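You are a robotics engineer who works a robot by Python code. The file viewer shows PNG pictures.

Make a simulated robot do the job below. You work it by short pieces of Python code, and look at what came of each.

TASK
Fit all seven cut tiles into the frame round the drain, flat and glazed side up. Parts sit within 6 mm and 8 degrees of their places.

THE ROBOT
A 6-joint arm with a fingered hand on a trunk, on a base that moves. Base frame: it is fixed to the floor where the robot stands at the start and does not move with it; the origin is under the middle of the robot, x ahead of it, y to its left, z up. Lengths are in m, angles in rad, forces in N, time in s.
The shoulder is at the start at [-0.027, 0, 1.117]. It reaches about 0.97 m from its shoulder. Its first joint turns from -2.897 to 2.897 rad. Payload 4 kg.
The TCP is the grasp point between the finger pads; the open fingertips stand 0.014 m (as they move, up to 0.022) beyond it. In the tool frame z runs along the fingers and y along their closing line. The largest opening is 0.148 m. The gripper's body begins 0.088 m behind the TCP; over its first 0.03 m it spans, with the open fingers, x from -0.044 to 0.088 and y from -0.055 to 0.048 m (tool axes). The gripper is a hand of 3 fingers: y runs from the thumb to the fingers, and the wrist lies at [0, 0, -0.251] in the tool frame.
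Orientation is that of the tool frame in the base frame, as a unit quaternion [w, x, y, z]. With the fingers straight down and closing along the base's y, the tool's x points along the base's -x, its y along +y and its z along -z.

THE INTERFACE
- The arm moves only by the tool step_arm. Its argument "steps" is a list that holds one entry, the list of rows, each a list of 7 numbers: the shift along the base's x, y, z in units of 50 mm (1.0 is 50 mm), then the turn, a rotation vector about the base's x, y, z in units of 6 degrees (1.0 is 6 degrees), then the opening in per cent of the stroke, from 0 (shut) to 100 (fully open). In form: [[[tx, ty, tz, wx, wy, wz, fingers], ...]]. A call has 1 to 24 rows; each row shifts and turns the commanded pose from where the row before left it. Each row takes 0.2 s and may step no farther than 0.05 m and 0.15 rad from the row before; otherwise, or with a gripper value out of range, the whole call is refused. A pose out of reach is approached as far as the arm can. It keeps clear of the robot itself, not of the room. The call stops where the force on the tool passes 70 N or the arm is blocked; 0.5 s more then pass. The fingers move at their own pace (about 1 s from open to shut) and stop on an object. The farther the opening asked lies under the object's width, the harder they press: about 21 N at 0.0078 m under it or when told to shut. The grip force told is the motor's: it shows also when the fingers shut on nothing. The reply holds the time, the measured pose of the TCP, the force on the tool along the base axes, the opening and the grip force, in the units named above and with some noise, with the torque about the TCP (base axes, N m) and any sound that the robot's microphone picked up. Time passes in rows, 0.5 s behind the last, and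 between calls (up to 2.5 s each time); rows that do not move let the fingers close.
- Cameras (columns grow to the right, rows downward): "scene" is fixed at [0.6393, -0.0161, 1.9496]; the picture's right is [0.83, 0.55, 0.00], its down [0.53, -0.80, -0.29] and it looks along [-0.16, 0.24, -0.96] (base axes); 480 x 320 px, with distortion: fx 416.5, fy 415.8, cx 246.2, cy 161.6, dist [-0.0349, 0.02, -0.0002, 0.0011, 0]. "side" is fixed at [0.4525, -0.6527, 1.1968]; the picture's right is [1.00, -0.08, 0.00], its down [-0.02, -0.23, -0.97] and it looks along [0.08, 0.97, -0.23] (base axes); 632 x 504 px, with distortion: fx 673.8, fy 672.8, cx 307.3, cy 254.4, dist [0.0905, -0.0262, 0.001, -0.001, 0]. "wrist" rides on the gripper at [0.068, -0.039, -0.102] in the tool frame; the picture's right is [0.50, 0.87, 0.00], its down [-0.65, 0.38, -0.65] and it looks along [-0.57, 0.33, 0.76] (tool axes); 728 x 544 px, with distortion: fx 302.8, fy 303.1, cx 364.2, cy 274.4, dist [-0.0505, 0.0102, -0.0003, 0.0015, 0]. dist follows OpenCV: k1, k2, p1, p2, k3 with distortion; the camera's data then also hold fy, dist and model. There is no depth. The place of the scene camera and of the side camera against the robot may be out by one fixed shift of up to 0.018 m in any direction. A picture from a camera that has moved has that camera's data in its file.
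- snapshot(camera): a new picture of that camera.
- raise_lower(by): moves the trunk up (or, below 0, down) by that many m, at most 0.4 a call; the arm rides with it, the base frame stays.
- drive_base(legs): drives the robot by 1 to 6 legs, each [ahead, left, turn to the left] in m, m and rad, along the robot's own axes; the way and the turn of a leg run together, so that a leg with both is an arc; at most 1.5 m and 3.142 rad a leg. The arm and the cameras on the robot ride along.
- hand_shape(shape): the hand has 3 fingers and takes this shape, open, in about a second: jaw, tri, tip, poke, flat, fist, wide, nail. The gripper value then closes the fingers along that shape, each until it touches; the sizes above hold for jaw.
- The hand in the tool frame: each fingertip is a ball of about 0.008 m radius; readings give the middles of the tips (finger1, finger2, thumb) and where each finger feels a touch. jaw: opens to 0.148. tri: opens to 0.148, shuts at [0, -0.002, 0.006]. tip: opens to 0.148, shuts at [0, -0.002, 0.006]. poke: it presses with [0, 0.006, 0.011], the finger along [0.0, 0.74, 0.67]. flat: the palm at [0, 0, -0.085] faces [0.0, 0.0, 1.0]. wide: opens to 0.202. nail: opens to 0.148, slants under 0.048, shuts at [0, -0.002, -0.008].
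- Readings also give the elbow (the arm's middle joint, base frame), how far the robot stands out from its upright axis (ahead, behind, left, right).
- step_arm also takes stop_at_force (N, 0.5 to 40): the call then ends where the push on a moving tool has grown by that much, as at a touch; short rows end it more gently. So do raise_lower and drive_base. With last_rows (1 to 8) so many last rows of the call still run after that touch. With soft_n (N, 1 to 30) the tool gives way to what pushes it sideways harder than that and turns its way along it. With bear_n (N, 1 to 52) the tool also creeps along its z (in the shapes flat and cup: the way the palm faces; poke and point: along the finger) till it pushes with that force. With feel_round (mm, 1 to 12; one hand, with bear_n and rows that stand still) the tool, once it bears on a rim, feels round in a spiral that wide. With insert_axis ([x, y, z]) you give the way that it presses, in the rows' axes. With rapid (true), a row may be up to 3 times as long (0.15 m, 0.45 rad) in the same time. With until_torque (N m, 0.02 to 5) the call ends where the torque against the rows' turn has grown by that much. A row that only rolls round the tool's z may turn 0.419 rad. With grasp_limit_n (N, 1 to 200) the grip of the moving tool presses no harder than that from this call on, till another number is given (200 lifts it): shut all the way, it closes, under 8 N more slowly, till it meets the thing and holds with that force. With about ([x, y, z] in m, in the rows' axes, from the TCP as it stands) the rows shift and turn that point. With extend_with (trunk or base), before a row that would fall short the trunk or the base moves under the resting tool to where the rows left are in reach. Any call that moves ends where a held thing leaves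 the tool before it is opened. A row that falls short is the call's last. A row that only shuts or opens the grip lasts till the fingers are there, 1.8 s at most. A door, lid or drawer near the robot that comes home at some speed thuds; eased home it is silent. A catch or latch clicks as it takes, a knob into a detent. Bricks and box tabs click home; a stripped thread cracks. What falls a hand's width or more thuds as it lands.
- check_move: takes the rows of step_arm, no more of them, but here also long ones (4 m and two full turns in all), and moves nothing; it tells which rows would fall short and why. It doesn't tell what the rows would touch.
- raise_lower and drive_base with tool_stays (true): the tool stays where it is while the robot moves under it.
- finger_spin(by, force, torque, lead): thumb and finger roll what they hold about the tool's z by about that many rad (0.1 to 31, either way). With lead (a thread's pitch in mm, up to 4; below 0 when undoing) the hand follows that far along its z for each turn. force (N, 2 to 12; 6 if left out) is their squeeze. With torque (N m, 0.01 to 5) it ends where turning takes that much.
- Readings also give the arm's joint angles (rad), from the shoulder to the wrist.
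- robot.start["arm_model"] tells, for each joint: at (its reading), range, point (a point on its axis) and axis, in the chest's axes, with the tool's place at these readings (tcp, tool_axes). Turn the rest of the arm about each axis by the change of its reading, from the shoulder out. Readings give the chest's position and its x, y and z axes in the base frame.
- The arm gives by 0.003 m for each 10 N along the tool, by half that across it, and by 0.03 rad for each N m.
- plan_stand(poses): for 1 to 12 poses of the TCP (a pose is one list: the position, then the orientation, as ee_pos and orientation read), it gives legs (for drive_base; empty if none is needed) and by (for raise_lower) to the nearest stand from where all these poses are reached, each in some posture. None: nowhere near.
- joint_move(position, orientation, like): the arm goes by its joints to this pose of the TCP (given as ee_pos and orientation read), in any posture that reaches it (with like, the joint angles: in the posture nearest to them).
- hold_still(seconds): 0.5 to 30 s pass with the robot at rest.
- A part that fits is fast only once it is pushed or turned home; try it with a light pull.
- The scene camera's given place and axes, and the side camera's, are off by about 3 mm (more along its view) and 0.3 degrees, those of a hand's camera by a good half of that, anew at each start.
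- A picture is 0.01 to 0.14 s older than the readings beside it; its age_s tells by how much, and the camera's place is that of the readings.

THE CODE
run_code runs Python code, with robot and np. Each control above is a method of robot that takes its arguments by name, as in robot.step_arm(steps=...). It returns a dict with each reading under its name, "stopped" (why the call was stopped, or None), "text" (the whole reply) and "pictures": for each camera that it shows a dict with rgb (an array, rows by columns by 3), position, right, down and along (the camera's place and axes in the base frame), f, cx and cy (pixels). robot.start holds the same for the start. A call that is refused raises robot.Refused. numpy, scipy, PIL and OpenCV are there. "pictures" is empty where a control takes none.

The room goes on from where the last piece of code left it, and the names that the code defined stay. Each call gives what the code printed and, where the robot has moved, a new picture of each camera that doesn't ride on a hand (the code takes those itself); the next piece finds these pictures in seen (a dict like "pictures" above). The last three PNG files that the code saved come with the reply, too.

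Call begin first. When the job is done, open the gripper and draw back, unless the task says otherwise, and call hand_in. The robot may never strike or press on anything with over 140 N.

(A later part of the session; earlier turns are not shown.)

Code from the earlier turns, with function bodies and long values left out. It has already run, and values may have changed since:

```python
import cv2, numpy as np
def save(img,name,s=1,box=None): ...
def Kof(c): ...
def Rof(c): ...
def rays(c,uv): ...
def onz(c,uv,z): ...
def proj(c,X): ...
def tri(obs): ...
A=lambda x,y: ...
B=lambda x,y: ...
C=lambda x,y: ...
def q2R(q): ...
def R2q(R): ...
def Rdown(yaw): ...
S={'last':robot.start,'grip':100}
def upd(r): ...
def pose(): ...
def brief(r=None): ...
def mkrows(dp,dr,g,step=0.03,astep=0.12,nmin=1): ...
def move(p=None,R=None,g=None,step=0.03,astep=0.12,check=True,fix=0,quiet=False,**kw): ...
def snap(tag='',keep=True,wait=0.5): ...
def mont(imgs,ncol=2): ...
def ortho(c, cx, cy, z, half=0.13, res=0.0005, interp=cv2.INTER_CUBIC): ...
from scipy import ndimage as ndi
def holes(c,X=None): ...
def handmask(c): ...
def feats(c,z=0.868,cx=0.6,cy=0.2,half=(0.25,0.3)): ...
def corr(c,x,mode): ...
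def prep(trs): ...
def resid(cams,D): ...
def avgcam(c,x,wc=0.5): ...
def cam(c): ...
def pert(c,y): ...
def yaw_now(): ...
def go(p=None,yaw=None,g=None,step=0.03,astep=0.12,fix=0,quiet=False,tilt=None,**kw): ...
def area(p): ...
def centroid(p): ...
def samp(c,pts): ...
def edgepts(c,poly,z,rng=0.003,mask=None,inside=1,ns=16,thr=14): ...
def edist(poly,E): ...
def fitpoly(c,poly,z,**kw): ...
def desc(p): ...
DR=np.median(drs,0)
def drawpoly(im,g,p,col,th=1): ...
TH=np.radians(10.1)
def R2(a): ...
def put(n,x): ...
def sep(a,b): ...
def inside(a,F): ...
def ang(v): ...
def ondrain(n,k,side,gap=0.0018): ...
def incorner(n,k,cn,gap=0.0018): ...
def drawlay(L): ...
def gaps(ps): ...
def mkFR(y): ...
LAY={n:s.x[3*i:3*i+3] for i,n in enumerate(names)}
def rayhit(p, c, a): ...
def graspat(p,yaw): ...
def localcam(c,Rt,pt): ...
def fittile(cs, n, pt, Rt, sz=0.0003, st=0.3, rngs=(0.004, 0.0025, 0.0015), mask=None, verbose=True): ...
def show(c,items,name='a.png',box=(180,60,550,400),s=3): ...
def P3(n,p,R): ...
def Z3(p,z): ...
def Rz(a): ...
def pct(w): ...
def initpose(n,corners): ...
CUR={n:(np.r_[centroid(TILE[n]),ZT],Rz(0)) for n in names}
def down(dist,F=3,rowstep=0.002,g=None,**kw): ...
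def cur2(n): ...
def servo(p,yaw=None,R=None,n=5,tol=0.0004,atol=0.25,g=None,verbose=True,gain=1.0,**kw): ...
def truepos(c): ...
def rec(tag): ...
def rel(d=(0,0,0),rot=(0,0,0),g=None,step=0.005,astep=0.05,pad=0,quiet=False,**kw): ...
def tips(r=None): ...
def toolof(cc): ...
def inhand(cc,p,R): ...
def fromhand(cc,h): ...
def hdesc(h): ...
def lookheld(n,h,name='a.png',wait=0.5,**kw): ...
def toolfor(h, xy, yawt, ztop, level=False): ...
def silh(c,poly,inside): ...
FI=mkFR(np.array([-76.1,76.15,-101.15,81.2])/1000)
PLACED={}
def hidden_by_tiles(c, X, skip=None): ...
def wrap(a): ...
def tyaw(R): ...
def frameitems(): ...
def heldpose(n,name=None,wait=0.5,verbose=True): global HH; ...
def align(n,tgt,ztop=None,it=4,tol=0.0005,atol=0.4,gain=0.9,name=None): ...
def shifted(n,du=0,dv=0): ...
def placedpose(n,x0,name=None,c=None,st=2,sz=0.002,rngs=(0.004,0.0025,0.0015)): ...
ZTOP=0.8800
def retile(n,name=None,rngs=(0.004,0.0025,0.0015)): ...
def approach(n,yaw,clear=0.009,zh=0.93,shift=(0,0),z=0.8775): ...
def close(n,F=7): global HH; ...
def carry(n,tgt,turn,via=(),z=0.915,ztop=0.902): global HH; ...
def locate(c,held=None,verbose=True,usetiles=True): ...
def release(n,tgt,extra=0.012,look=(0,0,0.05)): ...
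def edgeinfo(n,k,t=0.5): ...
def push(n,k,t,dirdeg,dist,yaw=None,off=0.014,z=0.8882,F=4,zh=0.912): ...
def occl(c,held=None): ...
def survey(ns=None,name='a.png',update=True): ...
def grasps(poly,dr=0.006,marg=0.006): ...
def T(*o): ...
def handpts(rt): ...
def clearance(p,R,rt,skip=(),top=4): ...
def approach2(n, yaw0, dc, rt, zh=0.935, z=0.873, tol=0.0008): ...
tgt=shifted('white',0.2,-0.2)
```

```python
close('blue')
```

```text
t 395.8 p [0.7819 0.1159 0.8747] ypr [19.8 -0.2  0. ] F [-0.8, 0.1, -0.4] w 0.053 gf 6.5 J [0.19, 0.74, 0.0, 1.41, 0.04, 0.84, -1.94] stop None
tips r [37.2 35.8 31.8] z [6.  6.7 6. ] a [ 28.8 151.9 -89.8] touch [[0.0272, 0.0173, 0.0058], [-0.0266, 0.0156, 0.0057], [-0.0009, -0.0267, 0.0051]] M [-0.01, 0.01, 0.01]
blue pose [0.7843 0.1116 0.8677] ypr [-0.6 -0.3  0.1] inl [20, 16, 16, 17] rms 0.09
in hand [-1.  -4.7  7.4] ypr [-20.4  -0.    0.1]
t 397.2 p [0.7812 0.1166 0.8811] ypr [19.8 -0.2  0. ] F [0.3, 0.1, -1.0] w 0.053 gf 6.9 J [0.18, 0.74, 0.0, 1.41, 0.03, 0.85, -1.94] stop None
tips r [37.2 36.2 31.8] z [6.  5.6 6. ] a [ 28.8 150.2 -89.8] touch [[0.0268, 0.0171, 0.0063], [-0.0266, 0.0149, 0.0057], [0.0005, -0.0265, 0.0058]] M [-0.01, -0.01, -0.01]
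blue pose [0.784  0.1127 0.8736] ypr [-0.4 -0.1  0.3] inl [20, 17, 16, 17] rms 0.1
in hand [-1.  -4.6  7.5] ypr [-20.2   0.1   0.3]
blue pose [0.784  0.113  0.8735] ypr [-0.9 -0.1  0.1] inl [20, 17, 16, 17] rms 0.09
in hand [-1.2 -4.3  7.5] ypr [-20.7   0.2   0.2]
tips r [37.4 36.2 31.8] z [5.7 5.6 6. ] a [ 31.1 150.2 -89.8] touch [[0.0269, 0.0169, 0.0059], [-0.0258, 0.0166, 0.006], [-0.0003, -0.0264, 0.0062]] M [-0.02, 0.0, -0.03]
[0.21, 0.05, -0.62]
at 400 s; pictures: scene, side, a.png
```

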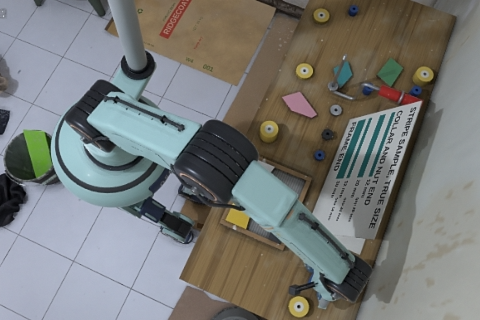

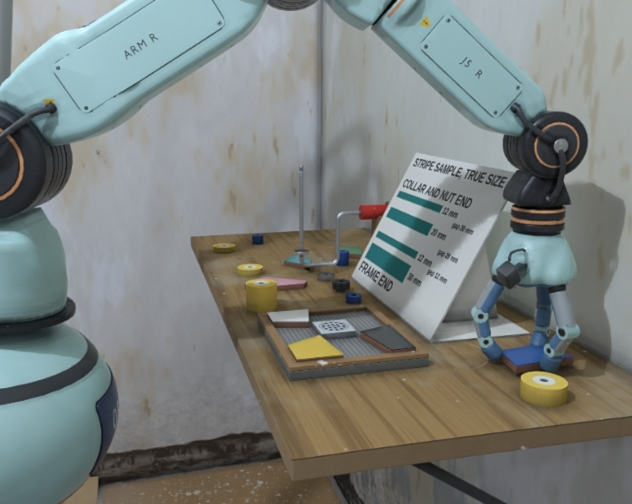

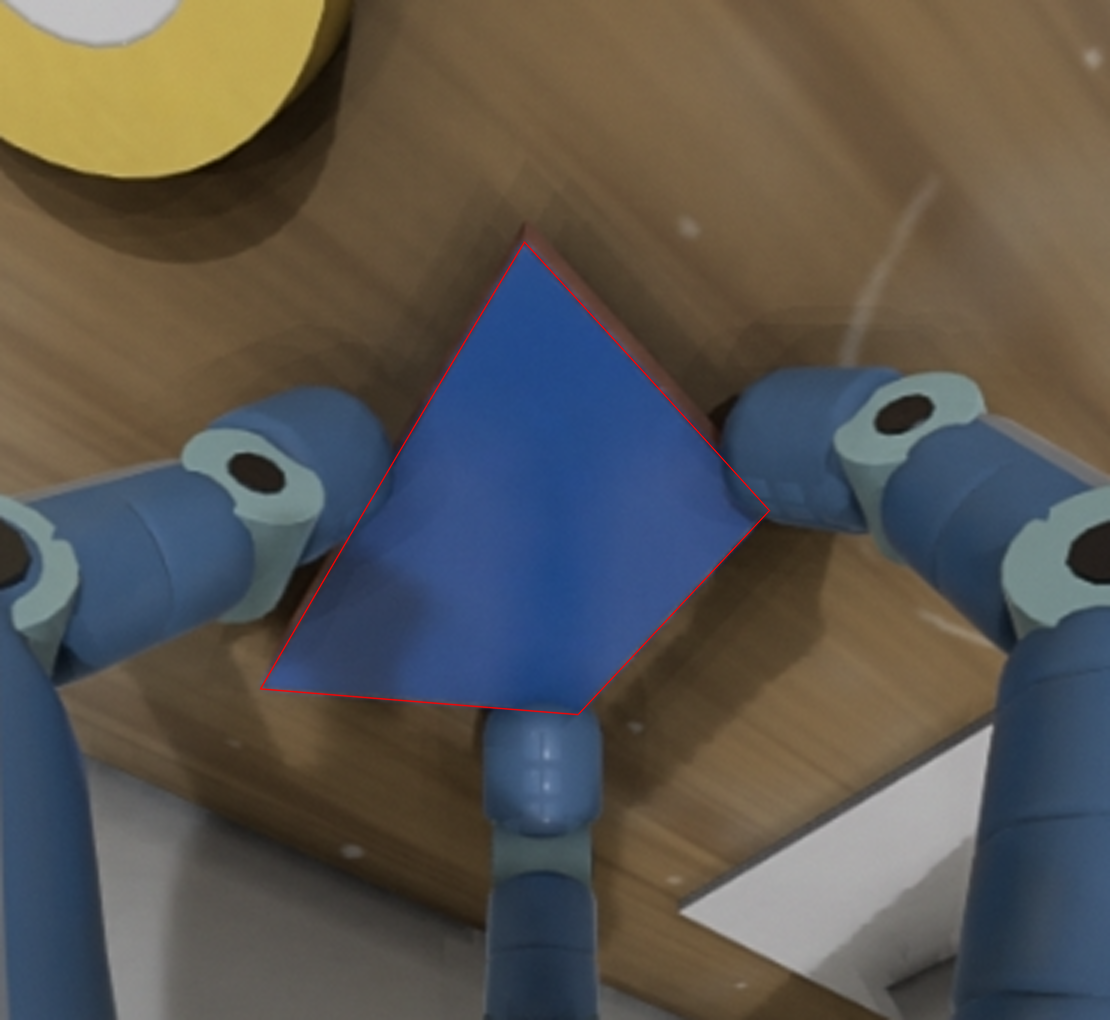

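```python
tgt=shifted('blue',0,0)
carry('blue',tgt,-98,via=[(0.66,0.09,0.915,10),(0.57,0.13,0.915,-35)],z=0.915)
align('blue',tgt,0.894,it=2)
print('lower')
p,R=align('blue',tgt,0.8900,it=5);tips();print(S['last']['mean force'])
p,R=heldpose('blue','a.png',wait=0)
```

```text
place at [0.5062 0.2062 0.9095] -77.2
t 404.0 p [0.6599 0.0881 0.9134] ypr [10.3 -0.1 -0.1] F [-0.1, 0.3, -0.6] w 0.0529 gf 7.0 J [0.25, 0.44, 0.0, 1.9, 0.05, 0.67, -1.86] stop None
tips r [37.4 36.2 31.8] z [5.7 5.6 6. ] a [ 31.1 150.2 -89.8] touch [[0.0276, 0.0165, 0.0069], [-0.0258, 0.0159, 0.0063], [0.0001, -0.0264, 0.0059]] M [0.01, 0.02, -0.03]
t 406.3 p [0.5706 0.1323 0.9142] ypr [-35.   -0.    0.5] F [0.1, -0.2, 0.0] w 0.0529 gf 7.1 J [0.16, 0.26, 0.0, 2.22, 0.06, 0.52, -0.98] stop None
tips r [37.4 36.2 31.8] z [5.7 5.6 6. ] a [ 31.1 150.2 -89.8] touch [[0.0266, 0.0172, 0.006], [-0.0262, 0.0162, 0.0062], [-0.0001, -0.026, 0.0061]] M [-0.04, -0.02, 0.01]
t 408.8 p [0.5054 0.206  0.9164] ypr [-77.6   0.1  -0.3] F [-0.5, 0.1, -1.4] w 0.0527 gf 7.0 J [-0.09, 0.17, 0.0, 2.38, -0.04, 0.45, 0.08] stop None
tips r [37.4 36.2 31.8] z [6.3 5.6 6. ] a [ 31.4 150.2 -89.8] touch [[0.0258, 0.0182, 0.0065], [-0.0265, 0.0164, 0.0056], [-0.0003, -0.0261, 0.0053]] M [-0.02, -0.03, 0.03]
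locate [ 0.4 -0.6 -0.4 -0.8  0.2  0.5] n 244 inl 212 rms 0.11
in hand [-1.3 -3.9  7.5] ypr [-20.8   0.7  -0.5] | tile [0.5017 0.2025 0.9091] yaw -98.2 tilt [ 0.8 -0.4]
 err mm [  0.7   1.5 -15.2] deg 0.2 ztop 0.9092 tilt [ 1.1 -0.6] in hand [-1.2 -4.   7.4] ypr [-20.7   0.9  -0.8]
 err mm [-0.2  0.3 -1.4] deg -0.5 ztop 0.8954 tilt [ 0.8 -0.5] in hand [-1.2 -4.   7.4] ypr [-20.5   0.8  -0.4]
 err mm [ 0.4 -0.5 -0.2] deg -0.1 ztop 0.8942 tilt [ 0.6 -0.4] in hand [-1.2 -4.   7.5] ypr [-20.4   0.7  -0.3]
lower
 err mm [ 0.4 -0.5 -4.3] deg -0.1 ztop 0.8943 tilt [ 0.6 -0.5] in hand [-1.2 -4.   7.5] ypr [-20.4   0.7  -0.3]
 err mm [ 0.4 -0.6 -1. ] deg -0.0 ztop 0.8910 tilt [ 0.6 -0.4] in hand [-1.1 -4.   7.5] ypr [-20.4   0.7  -0.3]
 err mm [-0.2  0.3  0.3] deg -0.0 ztop 0.8897 tilt [ 0.6 -0.3] in hand [-1.2 -4.   7.6] ypr [-20.4   0.5  -0.3]
tips r [37.5 37.  31.8] z [6.3 6.2 6. ] a [ 30.3 148.7 -89.8] touch [[0.0274, 0.0173, 0.0051], [-0.0257, 0.0168, 0.0055], [-0.0001, -0.0262, 0.0055]] M [0.0, -0.03, 0.0]
[-0.57, 0.08, -0.64]
locate [ 0.1  0.1  0.1 -0.7 -0.7  1.7] n 242 inl 198 rms 0.13
in hand [-1.2 -4.   7.6] ypr [-20.4   0.5  -0.3] | tile [0.5025 0.2038 0.8897] yaw -97.9 tilt [ 0.6 -0.3]
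at 415 s; pictures: scene, side, a.png
```

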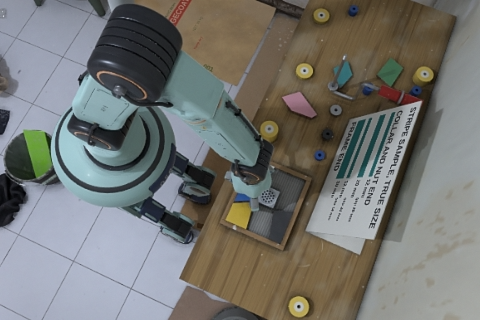

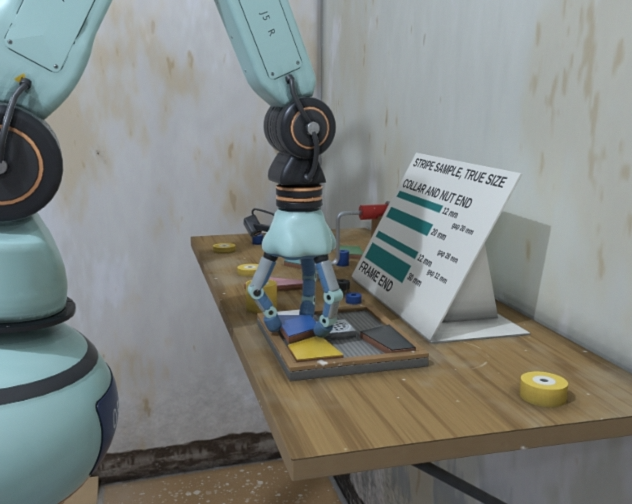

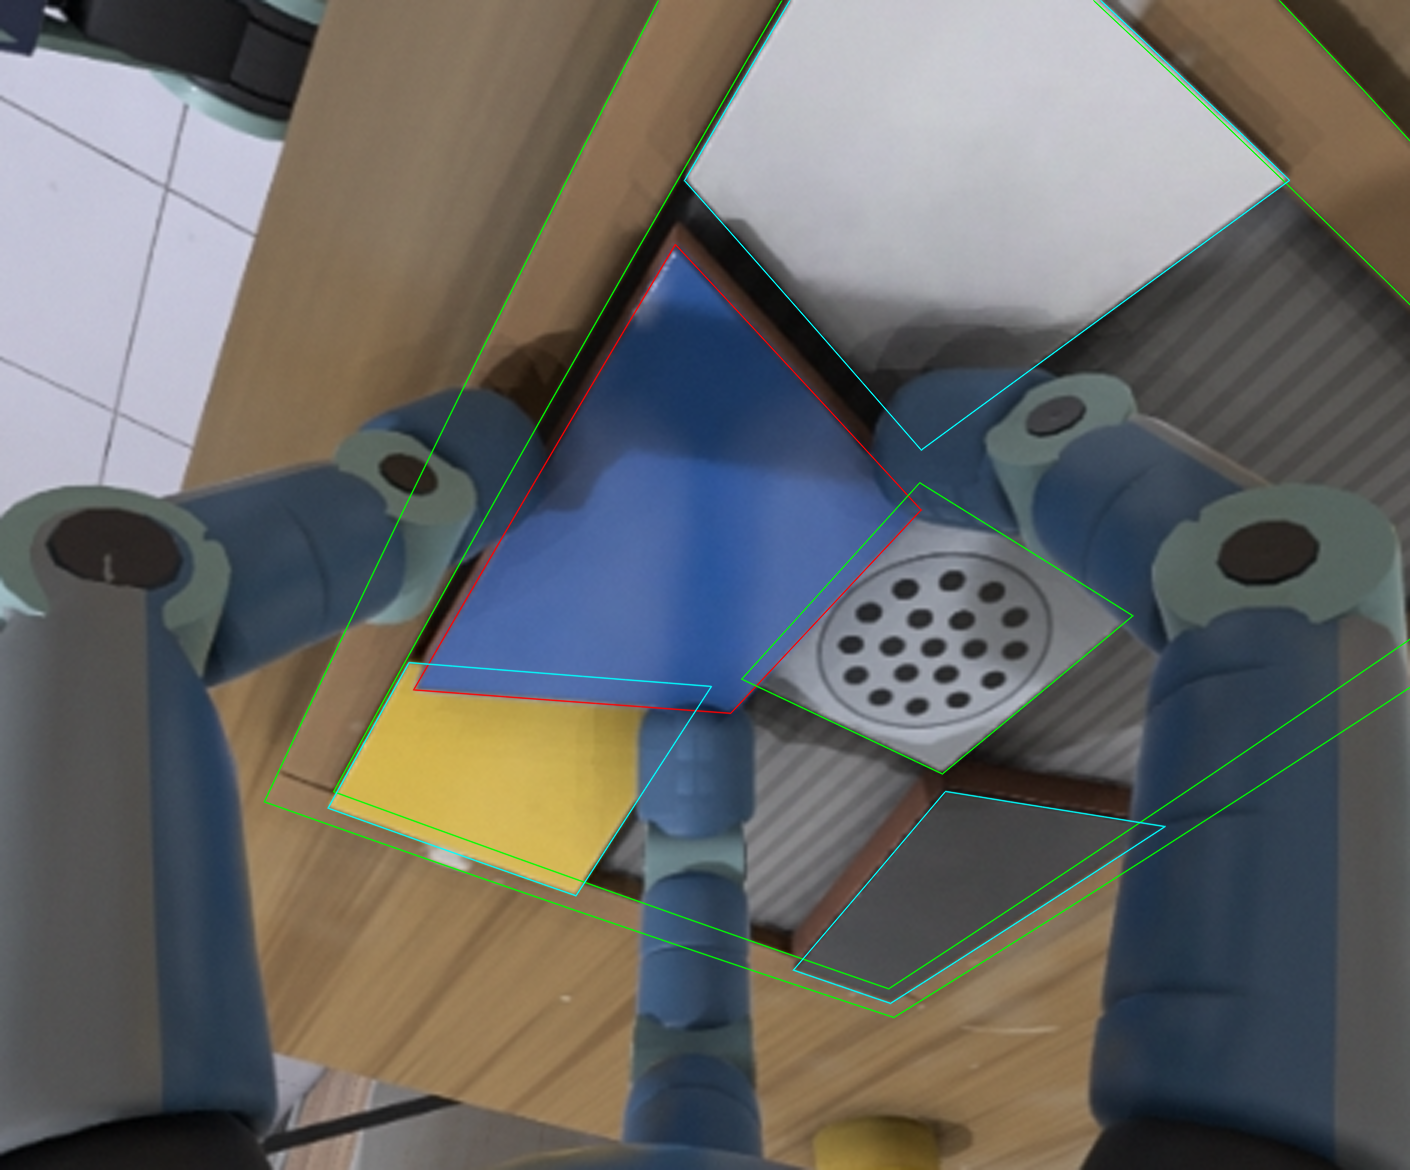

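```python
release('blue',tgt,extra=0.013,look=(0.02,0.0,0.05))
```

```text
t 415.9 p [0.5063 0.2061 0.8971] ypr [-77.5   0.1  -0.2] F [0.0, 0.2, -0.3] w 0.0658 gf 0.0 J [-0.09, 0.23, 0.0, 2.39, -0.04, 0.39, 0.09] stop None
tips r [41.4 41.3 39.9] z [6.  5.7 6. ] a [ 28.4 148.7 -89.9] touch None M [0.01, -0.02, -0.01]
locate [ 0.1  0.2  0.  -0.5 -0.9  1.1] n 235 inl 187 rms 0.12
blue pose [0.5031 0.2048 0.8812] ypr [-99.3   1.1   1.2] inl [9, 19, 20, 20] rms 0.13
  off u,v [0.9 0.5] deg -1.4 corner z [-0.1  1.   2.1  0.1]
locate [-0.1  0.8  0.1 -0.8 -1.2  0.5] n 299 inl 290 rms 0.09
blue pose [0.5027 0.2077 0.8841] ypr [-99.1  -1.5  -2.1] inl [20, 16, 20, 20] rms 0.14
  off u,v [1.1 3.5] deg -1.1 corner z [5.1 3.2 1.6 5.1]
at 419 s; pictures: scene, side, a.png
```

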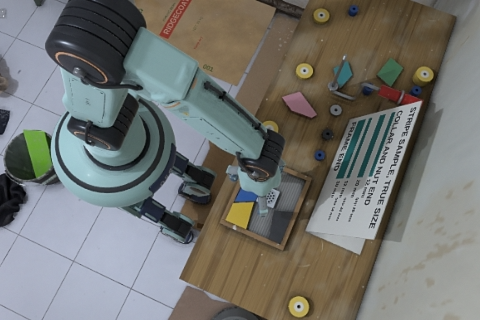

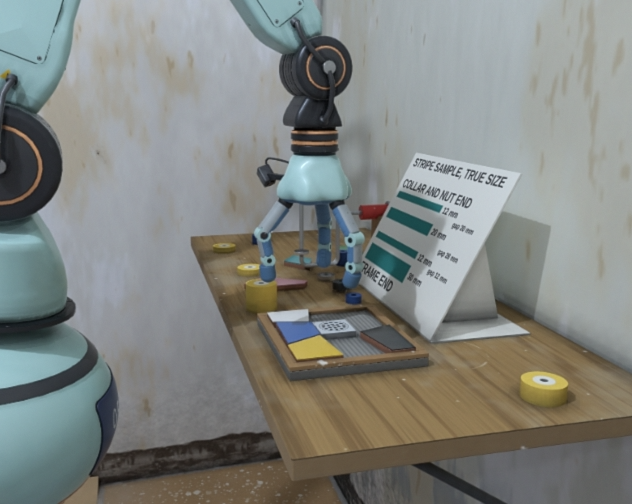

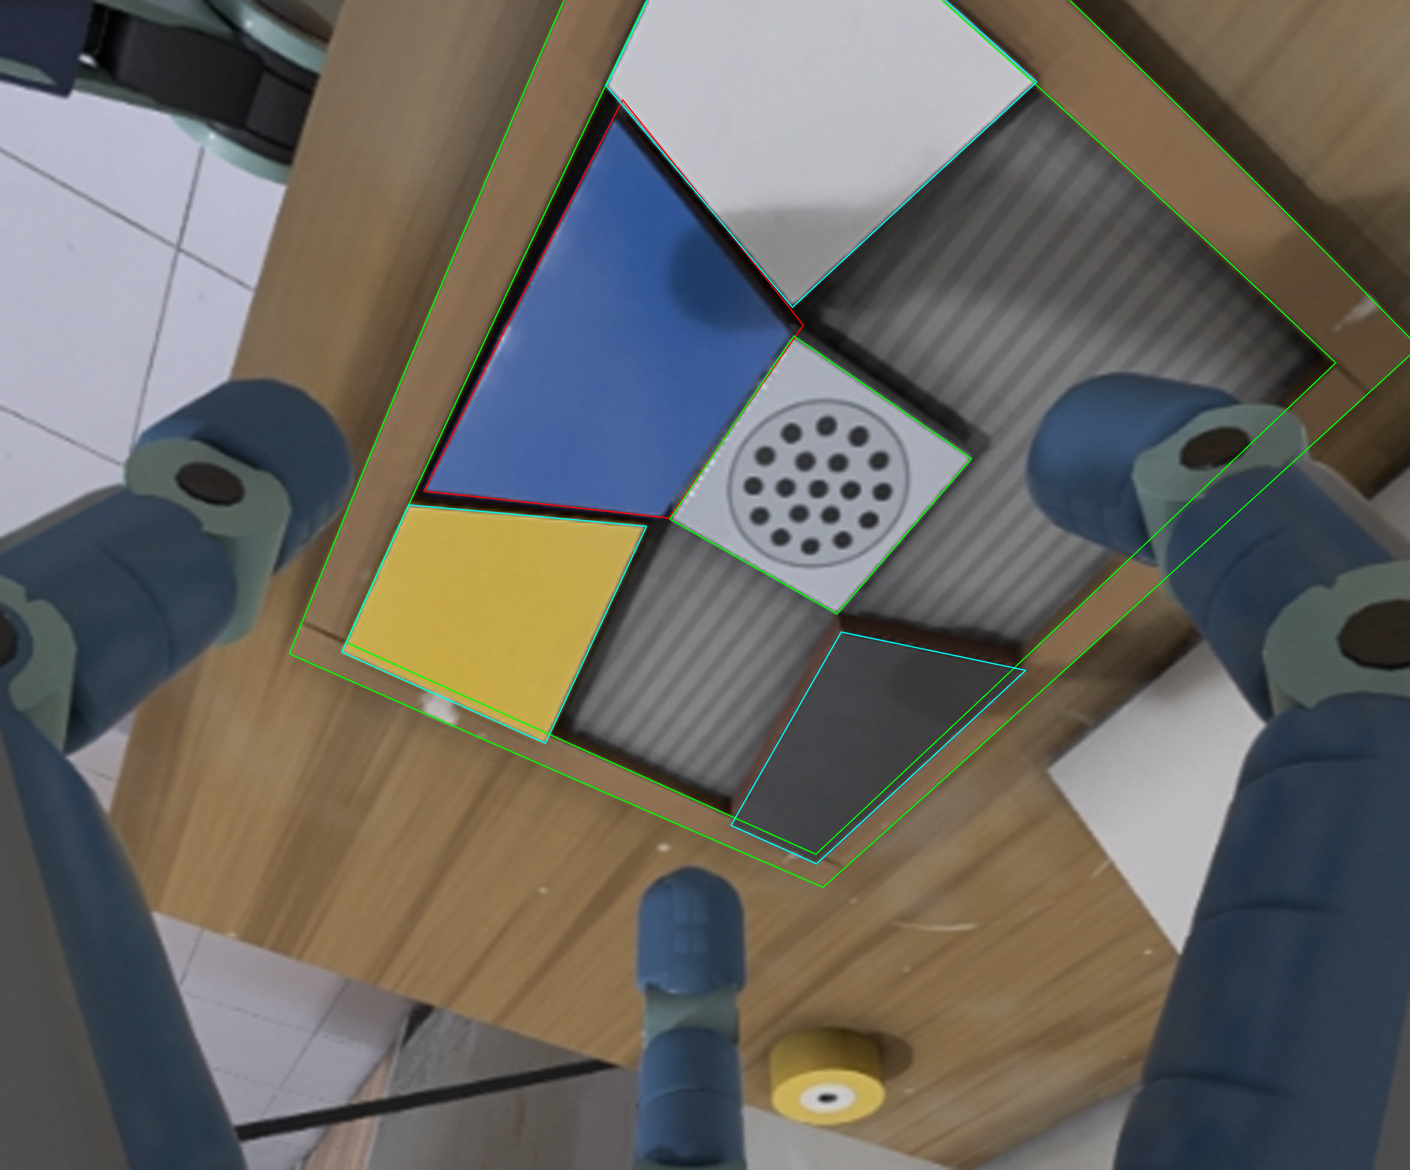

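```python
def edgepts(c,poly,z,rng=0.003,mask=None,inside=1,ns=16,thr=14,frac=0.15):
    out=[]
    ts=np.arange(-rng,rng+1e-9,0.0001)
    im=c['rgb'].astype(np.float32);h,w=im.shape[:2]
    for k in range(len(poly)):
        a,b=poly[k],poly[(k+1)%len(poly)];L=np.linalg.norm(b-a);d=(b-a)/L;nrm=np.array([d[1],-d[0]])*inside
        m=min(0.005,L*0.25);ss=np.linspace(m,L-m,ns)
        xy=a+d*(ss[:,None]+np.linspace(-0.001,0.001,5))[:,:,None,None]+nrm*ts[None,None,:,None]
        uv=proj(c,np.concatenate([xy,np.full(xy.shape[:3]+(1,),z)],-1).reshape(-1,3))
        vv=np.stack([ndi.map_coordinates(im[...,j],[uv[:,1],uv[:,0]],order=1,mode='nearest') for j in range(3)],-1).reshape(ns,5,len(ts),3).mean(1)
        ok=(uv[:,0]>1)&(uv[:,0]<w-2)&(uv[:,1]>1)&(uv[:,1]<h-2)
        if mask is not None: ok&=mask[np.clip(uv[:,1],0,h-1).astype(int),np.clip(uv[:,0],0,w-1).astype(int)]>0
        ok=ok.reshape(ns,-1).all(1)
        G_=np.linalg.norm(ndi.gaussian_filter1d(vv,2.5,axis=1,order=1),axis=2)*10
        for s_,gr in zip(ss[ok],G_[ok]):
            if gr.max()<thr: continue
            pk=np.nonzero((gr[2:-2]>=gr[1:-3])&(gr[2:-2]>gr[3:-1])&(gr[2:-2]>max(thr,(frac if thr>10 else 0.45)*gr.max())))[0]
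            if not len(pk): continue
            i=pk[0]+2; lo=i;hi=i
            while lo>0 and gr[lo-1]>0.6*gr[i] and gr[lo-1]<=gr[lo]:lo-=1
            while hi<len(ts)-1 and gr[hi+1]>0.6*gr[i] and gr[hi+1]<=gr[hi]:hi+=1
            t=np.average(ts[lo:hi+1],weights=gr[lo:hi+1]-0.6*gr[i]+1e-6)
            out.append((k,*(a+d*s_+nrm*t)))
    return np.array(out).reshape(-1,3)
def multi(n,cs,x0=None,name=None,rngs=(0.003,0.002,0.0012)):
    x0=PLACED[n] if x0 is None else x0
    p,R=fittile(cs,n,np.r_[x0[:2],ZTOP],Rz(np.degrees(x0[2])),sz=0.003,st=3,rngs=rngs)
    d=(p[:2]-LAY[n][:2])@R2(TH)*1000
    print('    off u,v',d.round(1),'deg %.1f'%wrap(tyaw(R)-np.degrees(LAY[n][2])),'corner z',((P3(n,p,R)[:,2]-ZTOP)*1000).round(1))
    if name: save(mont([show(c,[(P3(n,p,R),(255,0,0))],None,box=(190,20,550,340),s=2) for c in cs]),name)
    return p,R
ca=S['cc'];PLACED['blue']=shifted('blue',0.9,0.3)
go([0.51,0.205,0.95],40,g=80,step=0.015)
cb=locate(cam(snap(keep=False)),usetiles=False)
p,R=multi('blue',[ca,cb],name='a.png')
PLACED['blue']=np.r_[p[:2],np.radians(tyaw(R))]
c=robot.snapshot(camera='side')['pictures']['side'];save(c['rgb'],'b.png',6,(240,280,440,390))
```

```text
t 423.4 p [0.5108 0.2076 0.9513] ypr [39.7 -0.   0.3] F [-0.4, 0.7, 0.4] w 0.1172 gf 0.0 J [-0.08, 0.09, 0.0, 2.35, -0.02, 0.56, -1.98] stop None
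locate [-0.6 -0.2  0.6 -1.7 -0.6  0.1] n 263 inl 262 rms 0.09
blue pose [0.5029 0.2045 0.8804] ypr [-99.2   0.7  -0.1] inl [40, 40, 39, 40] rms 0.15
    off u,v [0.7 0.3] deg -1.3 corner z [0.  0.1 0.7 0.6]
at 424 s; pictures: scene, side, a.png, b.png
```

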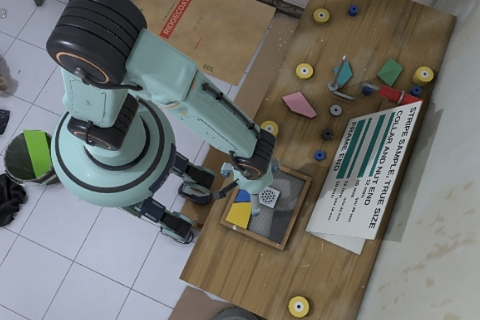

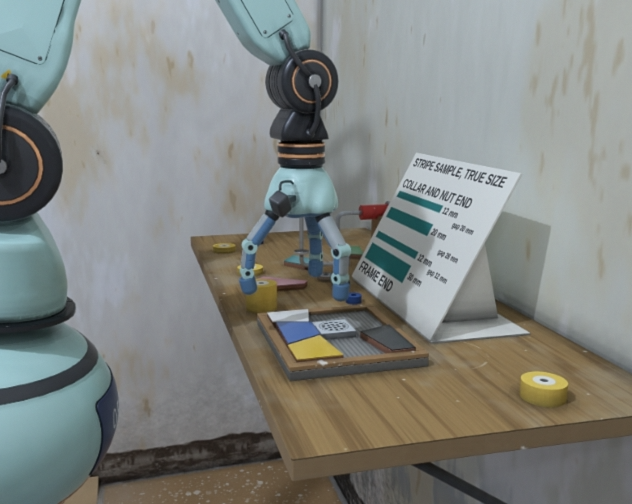

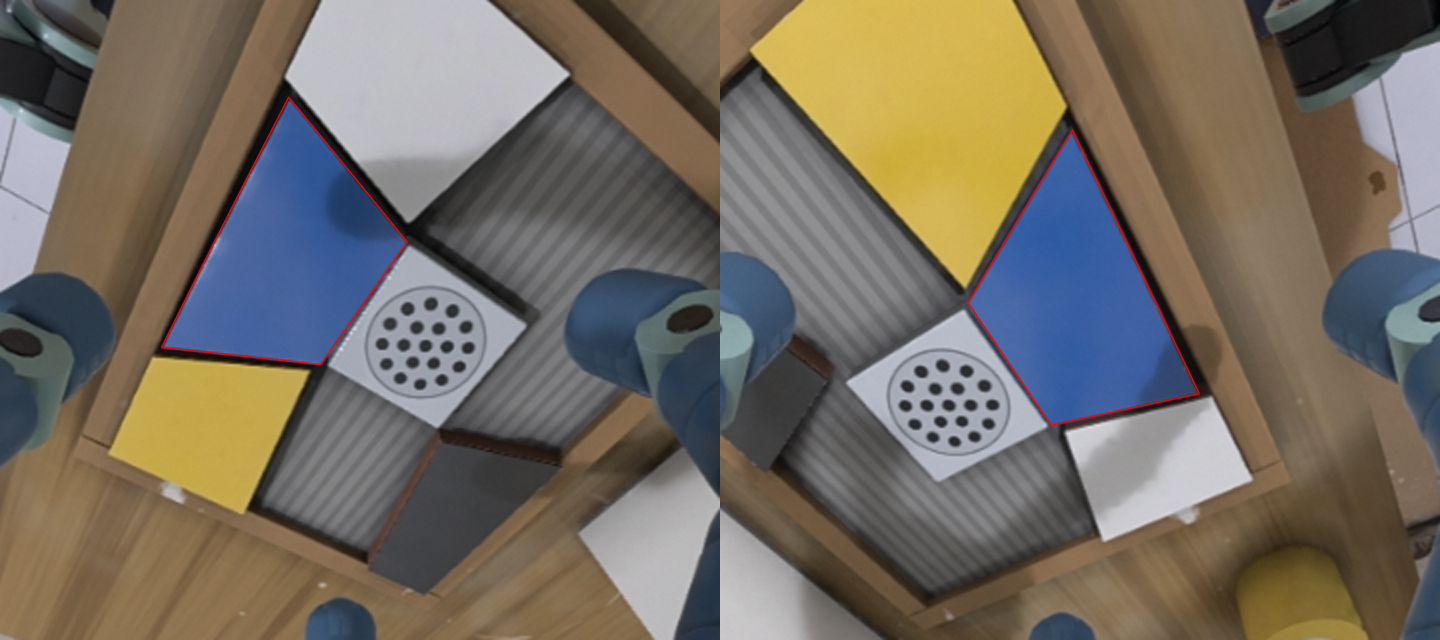

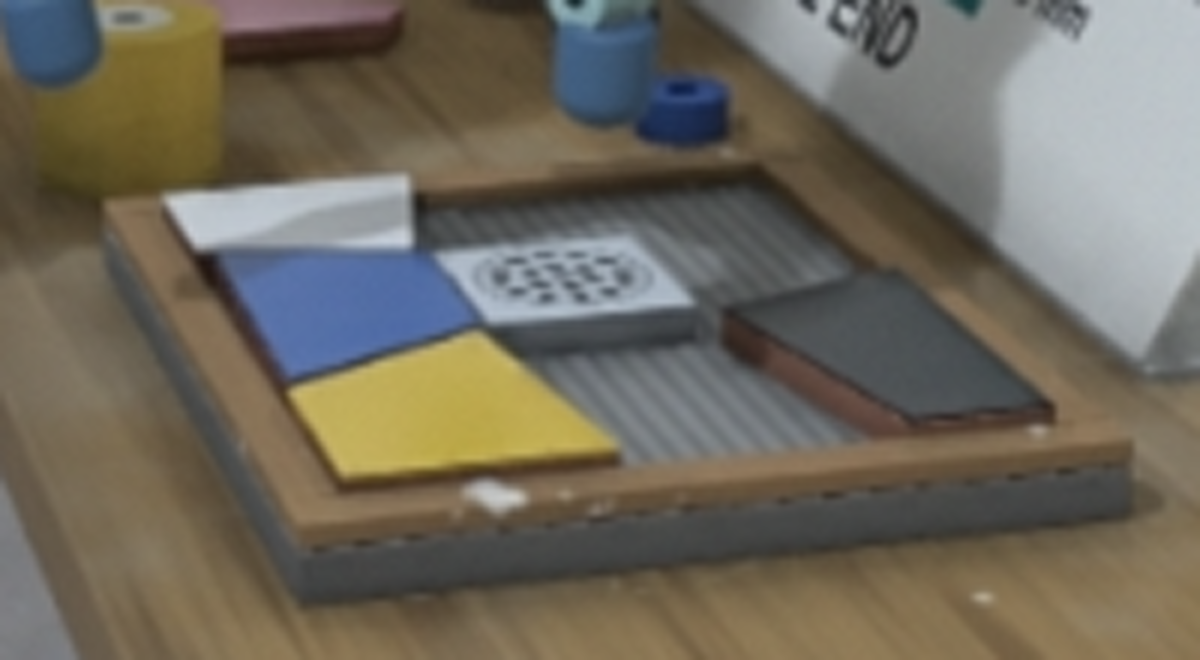

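```python
go([0.49,0.42,0.96],14,g=pct(0.072),step=0.02)
approach2('pink',14,(-10.5,2),0.044)
```

```text
t 426.5 p [0.4883 0.4185 0.9584] ypr [14.4  0.3 -0.3] F [-0.8, -0.8, -1.2] w 0.072 gf 0.1 J [-0.62, 0.28, 0.0, 2.05, -0.13, 0.71, -0.93] stop None
clear [('collar', 16), ('rod', 23), ('wire1', 30), ('roll1', 35)]
t 428.4 p [0.4715 0.4922 0.9347] ypr [13.8 -0.2  0. ] F [-0.4, -1.0, 0.0] w 0.072 gf 0.2 J [-0.75, 0.42, 0.0, 1.91, -0.15, 0.72, -0.77] stop None
pink pose [0.482  0.4903 0.8677] ypr [-0.1  0.2 -0.1] inl [20, 20, 20, 20, 20] rms 0.08
pink pose [0.4833 0.4895 0.8681] ypr [-0.2 -0.1  0. ] inl [20, 20, 20, 20, 20] rms 0.09
 err [ -1.1  -0.9 -10.8]
pink pose [0.4823 0.4899 0.8681] ypr [-0.2 -0.1 -0. ] inl [20, 20, 20, 20, 20] rms 0.07
 err [ 0.5  0.  -4.9]
pink pose [0.4832 0.4913 0.8683] ypr [-0.3 -0.2  0. ] inl [20, 20, 20, 20, 20] rms 0.08
 err [-0.9  0.3 -0.9]
pink pose [0.4827 0.4905 0.8682] ypr [-0.3 -0.2 -0. ] inl [20, 20, 20, 20, 20] rms 0.08
last step [  0.4  -0.1 -14.7]
t 437.1 p [0.4723 0.4922 0.875 ] ypr [13.8 -0.2  0. ] F [1.0, -0.4, 0.2] w 0.0721 gf 0.1 J [-0.74, 0.53, 0.0, 1.93, -0.18, 0.58, -0.75] stop stopped in row 8: the force on the tool changed by as much as was asked; the commanded pose now lies on the row's line, as far along as the tool got
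tips r [44.2 43.8 44.6] z [6.  6.1 5.2] a [ 30.2 149.5 -90.6] touch [[0.0379, 0.0213, 0.015], None, None] M [0.01, 0.04, -0.04]
pink pose [0.4827 0.49   0.8681] ypr [-0.3 -0.1 -0.1] inl [20, 20, 20, 20, 20] rms 0.07
in hand [-9.8 -4.   7.5] ypr [-14.1  -0.   -0.1]
[(np.float64(36.9), 1, 20, 22), (np.float64(35.7), 0, 36, -22), (np.float64(34.9), 3, 6, 2)]
at 438 s; pictures: scene, side, a.png
```

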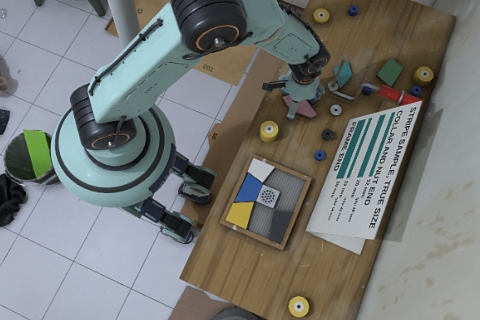

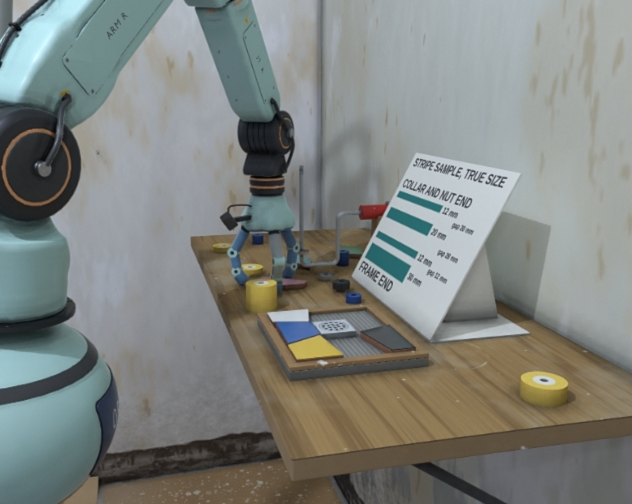

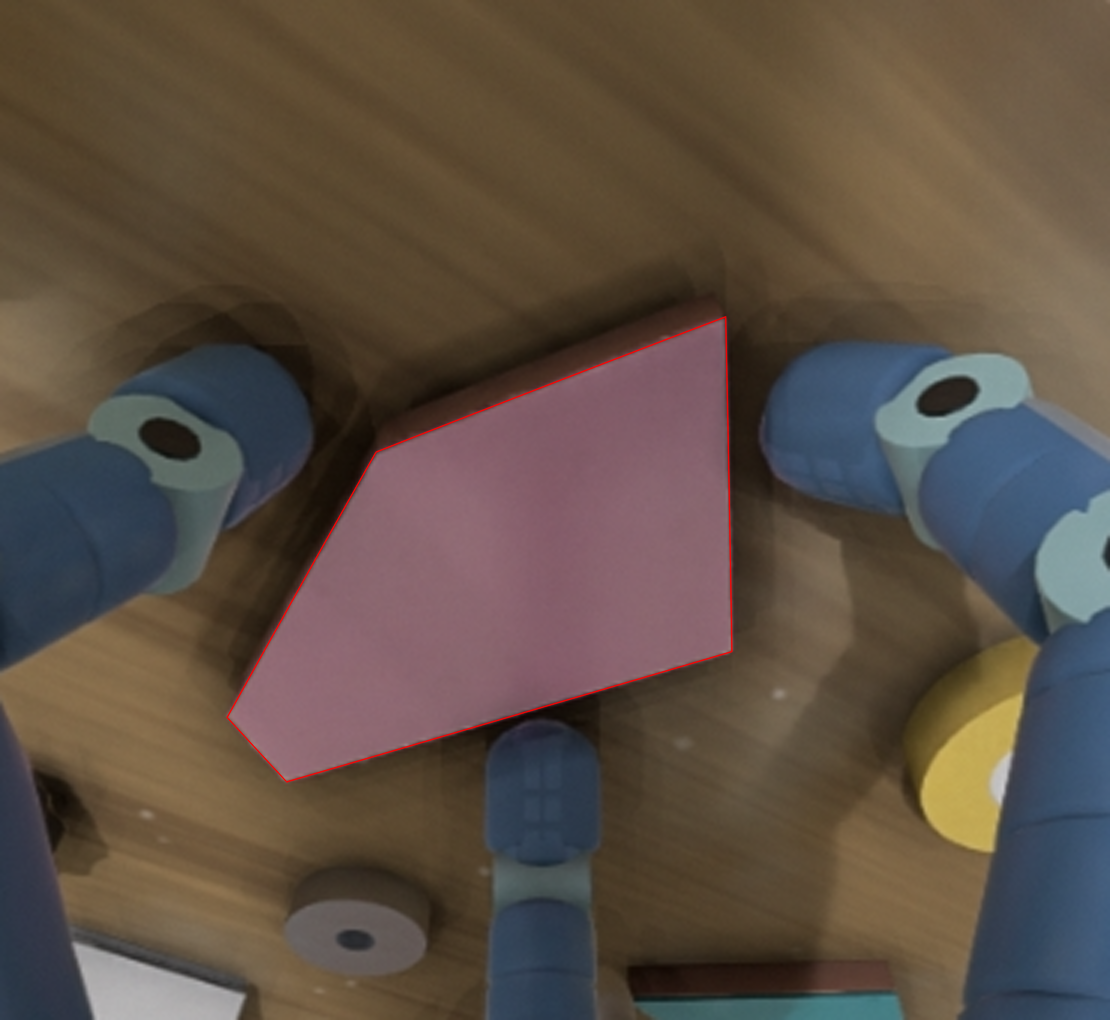

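```python
rel((0,0,-0.0006));tips()
CUR['pink']=retile('pink')
close('pink')
```

```text
t 438.2 p [0.4734 0.4926 0.8746] ypr [13.8 -0.1  0. ] F [1.0, -0.8, 2.9] w 0.0724 gf 0.2 J [-0.74, 0.53, 0.0, 1.93, -0.17, 0.58, -0.76] stop None
tips r [44.2 43.8 44.6] z [6.  6.1 5.2] a [ 30.2 149.5 -90.6] touch [[0.0384, 0.0224, 0.0149], None, None] M [-0.02, 0.13, 0.02]
pink pose [0.4828 0.49   0.868 ] ypr [-0.2 -0.1 -0.1] inl [20, 20, 20, 20, 20] rms 0.07
t 440.4 p [0.4731 0.4925 0.8741] ypr [13.8 -0.2  0. ] F [1.3, 0.3, 0.6] w 0.055 gf 7.4 J [-0.74, 0.53, 0.0, 1.93, -0.18, 0.58, -0.75] stop None
tips r [36.4 35.6 34. ] z [5.4 6.5 6.2] a [ 30.6 148.3 -90.5] touch [[0.0287, 0.0136, 0.0074], [-0.0267, 0.014, 0.0058], [-0.0003, -0.0287, 0.0063]] M [0.03, -0.04, 0.02]
pink pose [0.4826 0.4911 0.8674] ypr [-0.3 -0.2  0.2] inl [17, 15, 20, 16, 20] rms 0.1
in hand [-9.6 -3.8  6.7] ypr [-14.1  -0.1   0.2]
t 441.9 p [0.4728 0.4932 0.8792] ypr [13.8 -0.2  0. ] F [0.2, 0.2, -1.6] w 0.055 gf 6.7 J [-0.74, 0.52, 0.0, 1.93, -0.18, 0.59, -0.75] stop None
tips r [36.4 35.6 34. ] z [5.4 6.5 6.2] a [ 30.6 148.3 -90.5] touch [[0.0278, 0.014, 0.0057], [-0.0271, 0.0125, 0.0066], [-0.0005, -0.0294, 0.0061]] M [0.02, -0.01, -0.04]
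pink pose [0.4833 0.4903 0.8734] ypr [-0.4  0.2  0.4] inl [17, 15, 20, 14, 20] rms 0.07
in hand [-9.5 -4.3  6.6] ypr [-14.2   0.3   0.5]
pink pose [0.4832 0.49   0.8733] ypr [0.1 0.7 0.3] inl [17, 15, 20, 13, 20] rms 0.11
in hand [-9.4 -4.5  6.7] ypr [-13.7   0.8   0.5]
tips r [35.7 34.4 35.4] z [4.8 6.2 5.9] a [ 28.8 149.2 -90.2] touch [[0.0274, 0.0124, 0.0052], [-0.0271, 0.0126, 0.006], [-0.0005, -0.0291, 0.0062]] M [-0.01, -0.01, -0.01]
[0.17, 0.01, -0.56]
at 444 s; pictures: scene, side, a.png
```

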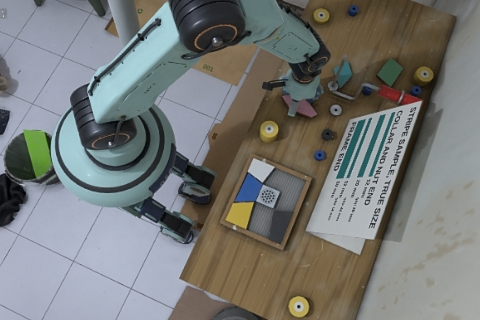

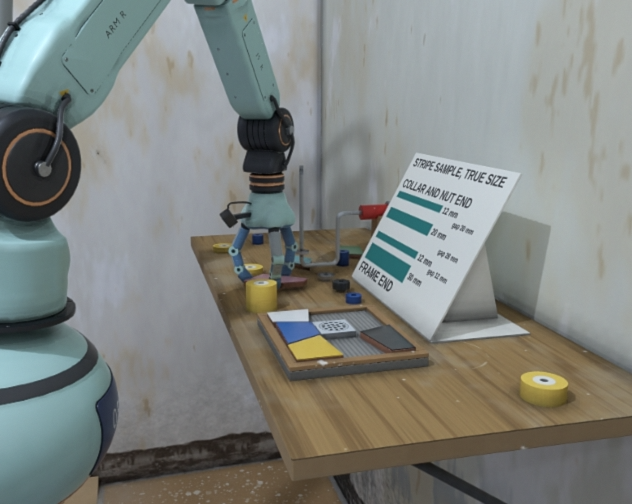

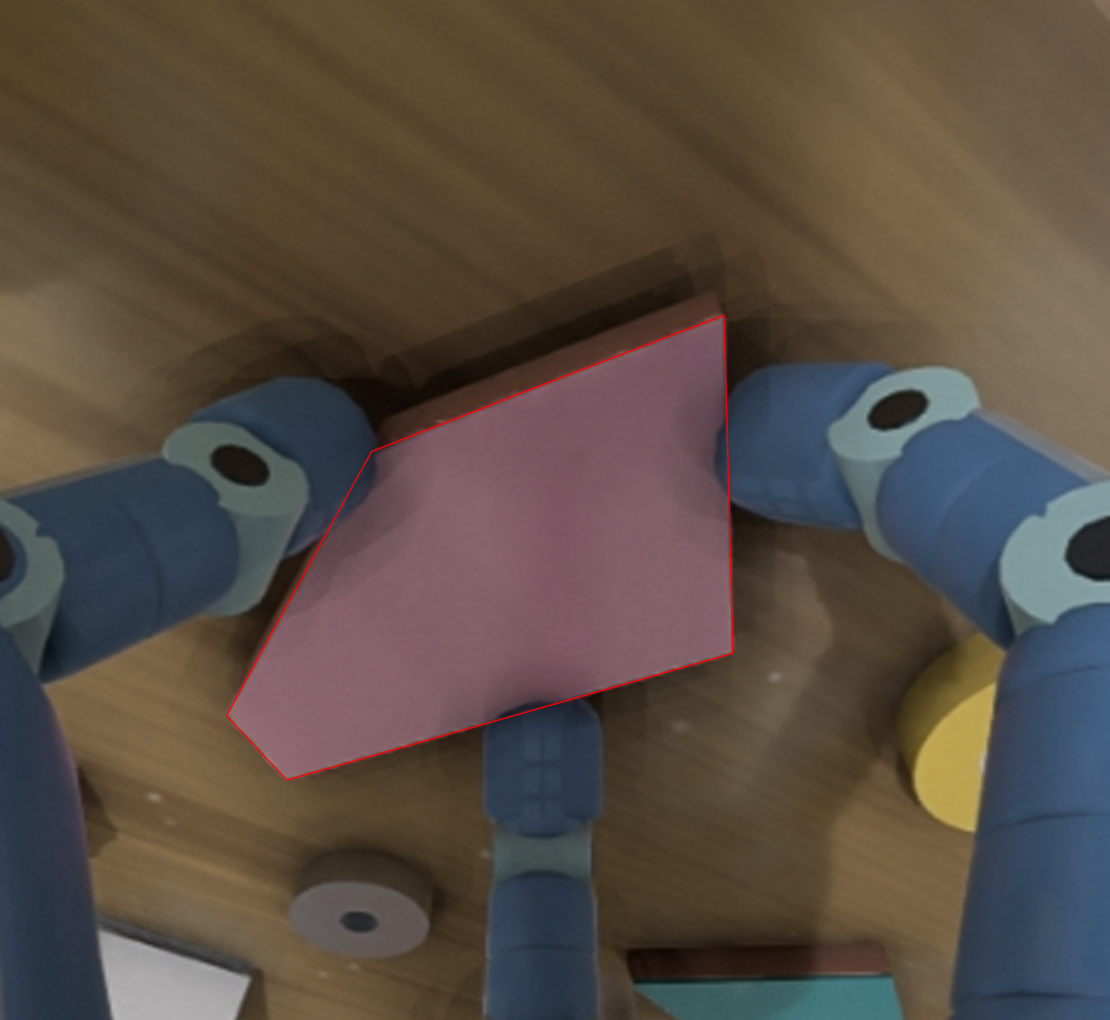

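```python
def slotgaps(n,x):
    p=put(n,x);o={m:sep(p,put(m,y)) for m,y in PLACED.items() if m!=n};o['drain']=sep(p,DR)
    e=np.roll(FI,-1,0)-FI;nr=np.c_[-e[:,1],e[:,0]]/np.linalg.norm(e,axis=1)[:,None]
    for k in range(4): o['rim%d'%k]=((p-FI[k])@nr[k]).min()
    return {k:round(v*1000,1) for k,v in o.items() if v<0.008}
print(slotgaps('pink',LAY['pink']))
tgt=shifted('pink',-0.9,0.1);print(slotgaps('pink',tgt))
carry('pink',tgt,34,via=[(0.53,0.40,0.928,25)],z=0.928)
align('pink',tgt,0.895,it=2)
print('lower')
p,R=align('pink',tgt,0.8905,it=5);tips();print(S['last']['mean force'])
p,R=heldpose('pink','a.png',wait=0);print(slotgaps('pink',np.r_[p[:2],np.radians(tyaw(R))]))
```

```text
{'white': np.float64(4.1), 'blue': np.float64(2.2), 'drain': np.float64(2.1), 'rim0': np.float64(1.8), 'rim3': np.float64(1.8)}
{'white': np.float64(3.2), 'blue': np.float64(2.1), 'drain': np.float64(2.2), 'rim0': np.float64(1.7), 'rim3': np.float64(2.7)}
place at [0.5549 0.2706 0.9087] 47.5
t 448.9 p [0.5314 0.3989 0.926 ] ypr [24.7 -0.2 -0.5] F [-0.3, -0.7, -0.5] w 0.0552 gf 7.0 J [-0.52, 0.36, 0.0, 2.0, -0.13, 0.66, -1.21] stop None
tips r [35.6 34.1 35.4] z [5.5 6.5 5.9] a [ 28.  149.8 -90.2] touch [[0.0285, 0.0135, 0.0064], [-0.0266, 0.0123, 0.0058], [0.0001, -0.029, 0.0062]] M [0.01, -0.01, -0.01]
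t 452.3 p [0.5544 0.2696 0.9286] ypr [47.5  0.3 -0.1] F [0.3, 0.0, -0.2] w 0.0552 gf 6.4 J [-0.21, 0.26, 0.0, 2.16, -0.05, 0.59, -1.96] stop None
tips r [35.6 35.8 35.4] z [5.5 6.2 5.9] a [ 28.  150.9 -90.2] touch [[0.0281, 0.0131, 0.0057], [-0.027, 0.0121, 0.0062], [0.0, -0.0293, 0.0062]] M [0.0, 0.04, -0.01]
locate [-0.6  0.7  0.4  0.6 -0.6  1.1] n 172 inl 156 rms 0.1
in hand [-9.6 -4.8  7.2] ypr [-14.3  -0.   -0.2] | tile [0.5638 0.274  0.9217] yaw 33.4 tilt [0.1 0.2]
 err mm [  0.9   0.3 -26.4] deg 0.7 ztop 0.9214 tilt [ 0.1 -0.2] in hand [-9.7 -4.7  7.5] ypr [-14.5  -0.4   0. ]
 err mm [-0.3 -0.  -2.3] deg -0.4 ztop 0.8973 tilt [ 0.5 -0.2] in hand [-9.5 -5.2  7.2] ypr [-14.   -0.1   0.4]
 err mm [-0.3  0.1 -0.3] deg -0.4 ztop 0.8953 tilt [ 0.5 -0.2] in hand [-9.4 -5.2  7.1] ypr [-13.9  -0.    0.4]
lower
 err mm [-0.3  0.1 -4.8] deg -0.5 ztop 0.8953 tilt [ 0.5 -0.2] in hand [-9.4 -5.2  7.1] ypr [-13.9   0.    0.4]
 err mm [ 0.   0.5 -1.1] deg 0.1 ztop 0.8916 tilt [ 0.6 -0.1] in hand [-9.4 -5.2  7.1] ypr [-13.9  -0.    0.3]
 err mm [ 0.6 -0.3 -0.7] deg 0.0 ztop 0.8912 tilt [ 0.6 -0.1] in hand [-9.4 -5.2  7.1] ypr [-13.9   0.    0.3]
 err mm [-0.5 -0.3  0.4] deg 0.0 ztop 0.8901 tilt [0.4 0.2] in hand [-9.3 -5.2  7. ] ypr [-13.9   0.1  -0. ]
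 err mm [-0.5 -0.2  0.4] deg 0.0 ztop 0.8901 tilt [0.4 0.3] in hand [-9.3 -5.2  7. ] ypr [-13.8   0.2  -0.1]
 err mm [ 0.3  0.3 -0.2] deg 0.0 ztop 0.8907 tilt [0.5 0.2] in hand [-9.4 -5.2  7. ] ypr [-13.8   0.1   0.1]
tips r [35.6 34.1 35.4] z [5.5 5.8 5.9] a [ 28.  151.  -90.2] touch [[0.0297, 0.0116, 0.0064], [-0.027, 0.012, 0.0061], [0.0, -0.0301, 0.006]] M [0.0, 0.02, -0.03]
[-0.11, 0.13, -0.71]
locate [ 0.5  0.3 -0.1  0.3  0.3  0.7] n 151 inl 126 rms 0.1
in hand [-9.4 -5.2  7. ] ypr [-13.8   0.1   0.1] | tile [0.5644 0.2742 0.8907] yaw 33.8 tilt [0.5 0.2]
{'white': np.float64(3.0), 'blue': np.float64(1.8), 'drain': np.float64(2.1), 'rim0': np.float64(1.9), 'rim3': np.float64(3.0)}
at 462 s; pictures: scene, side, a.png
```

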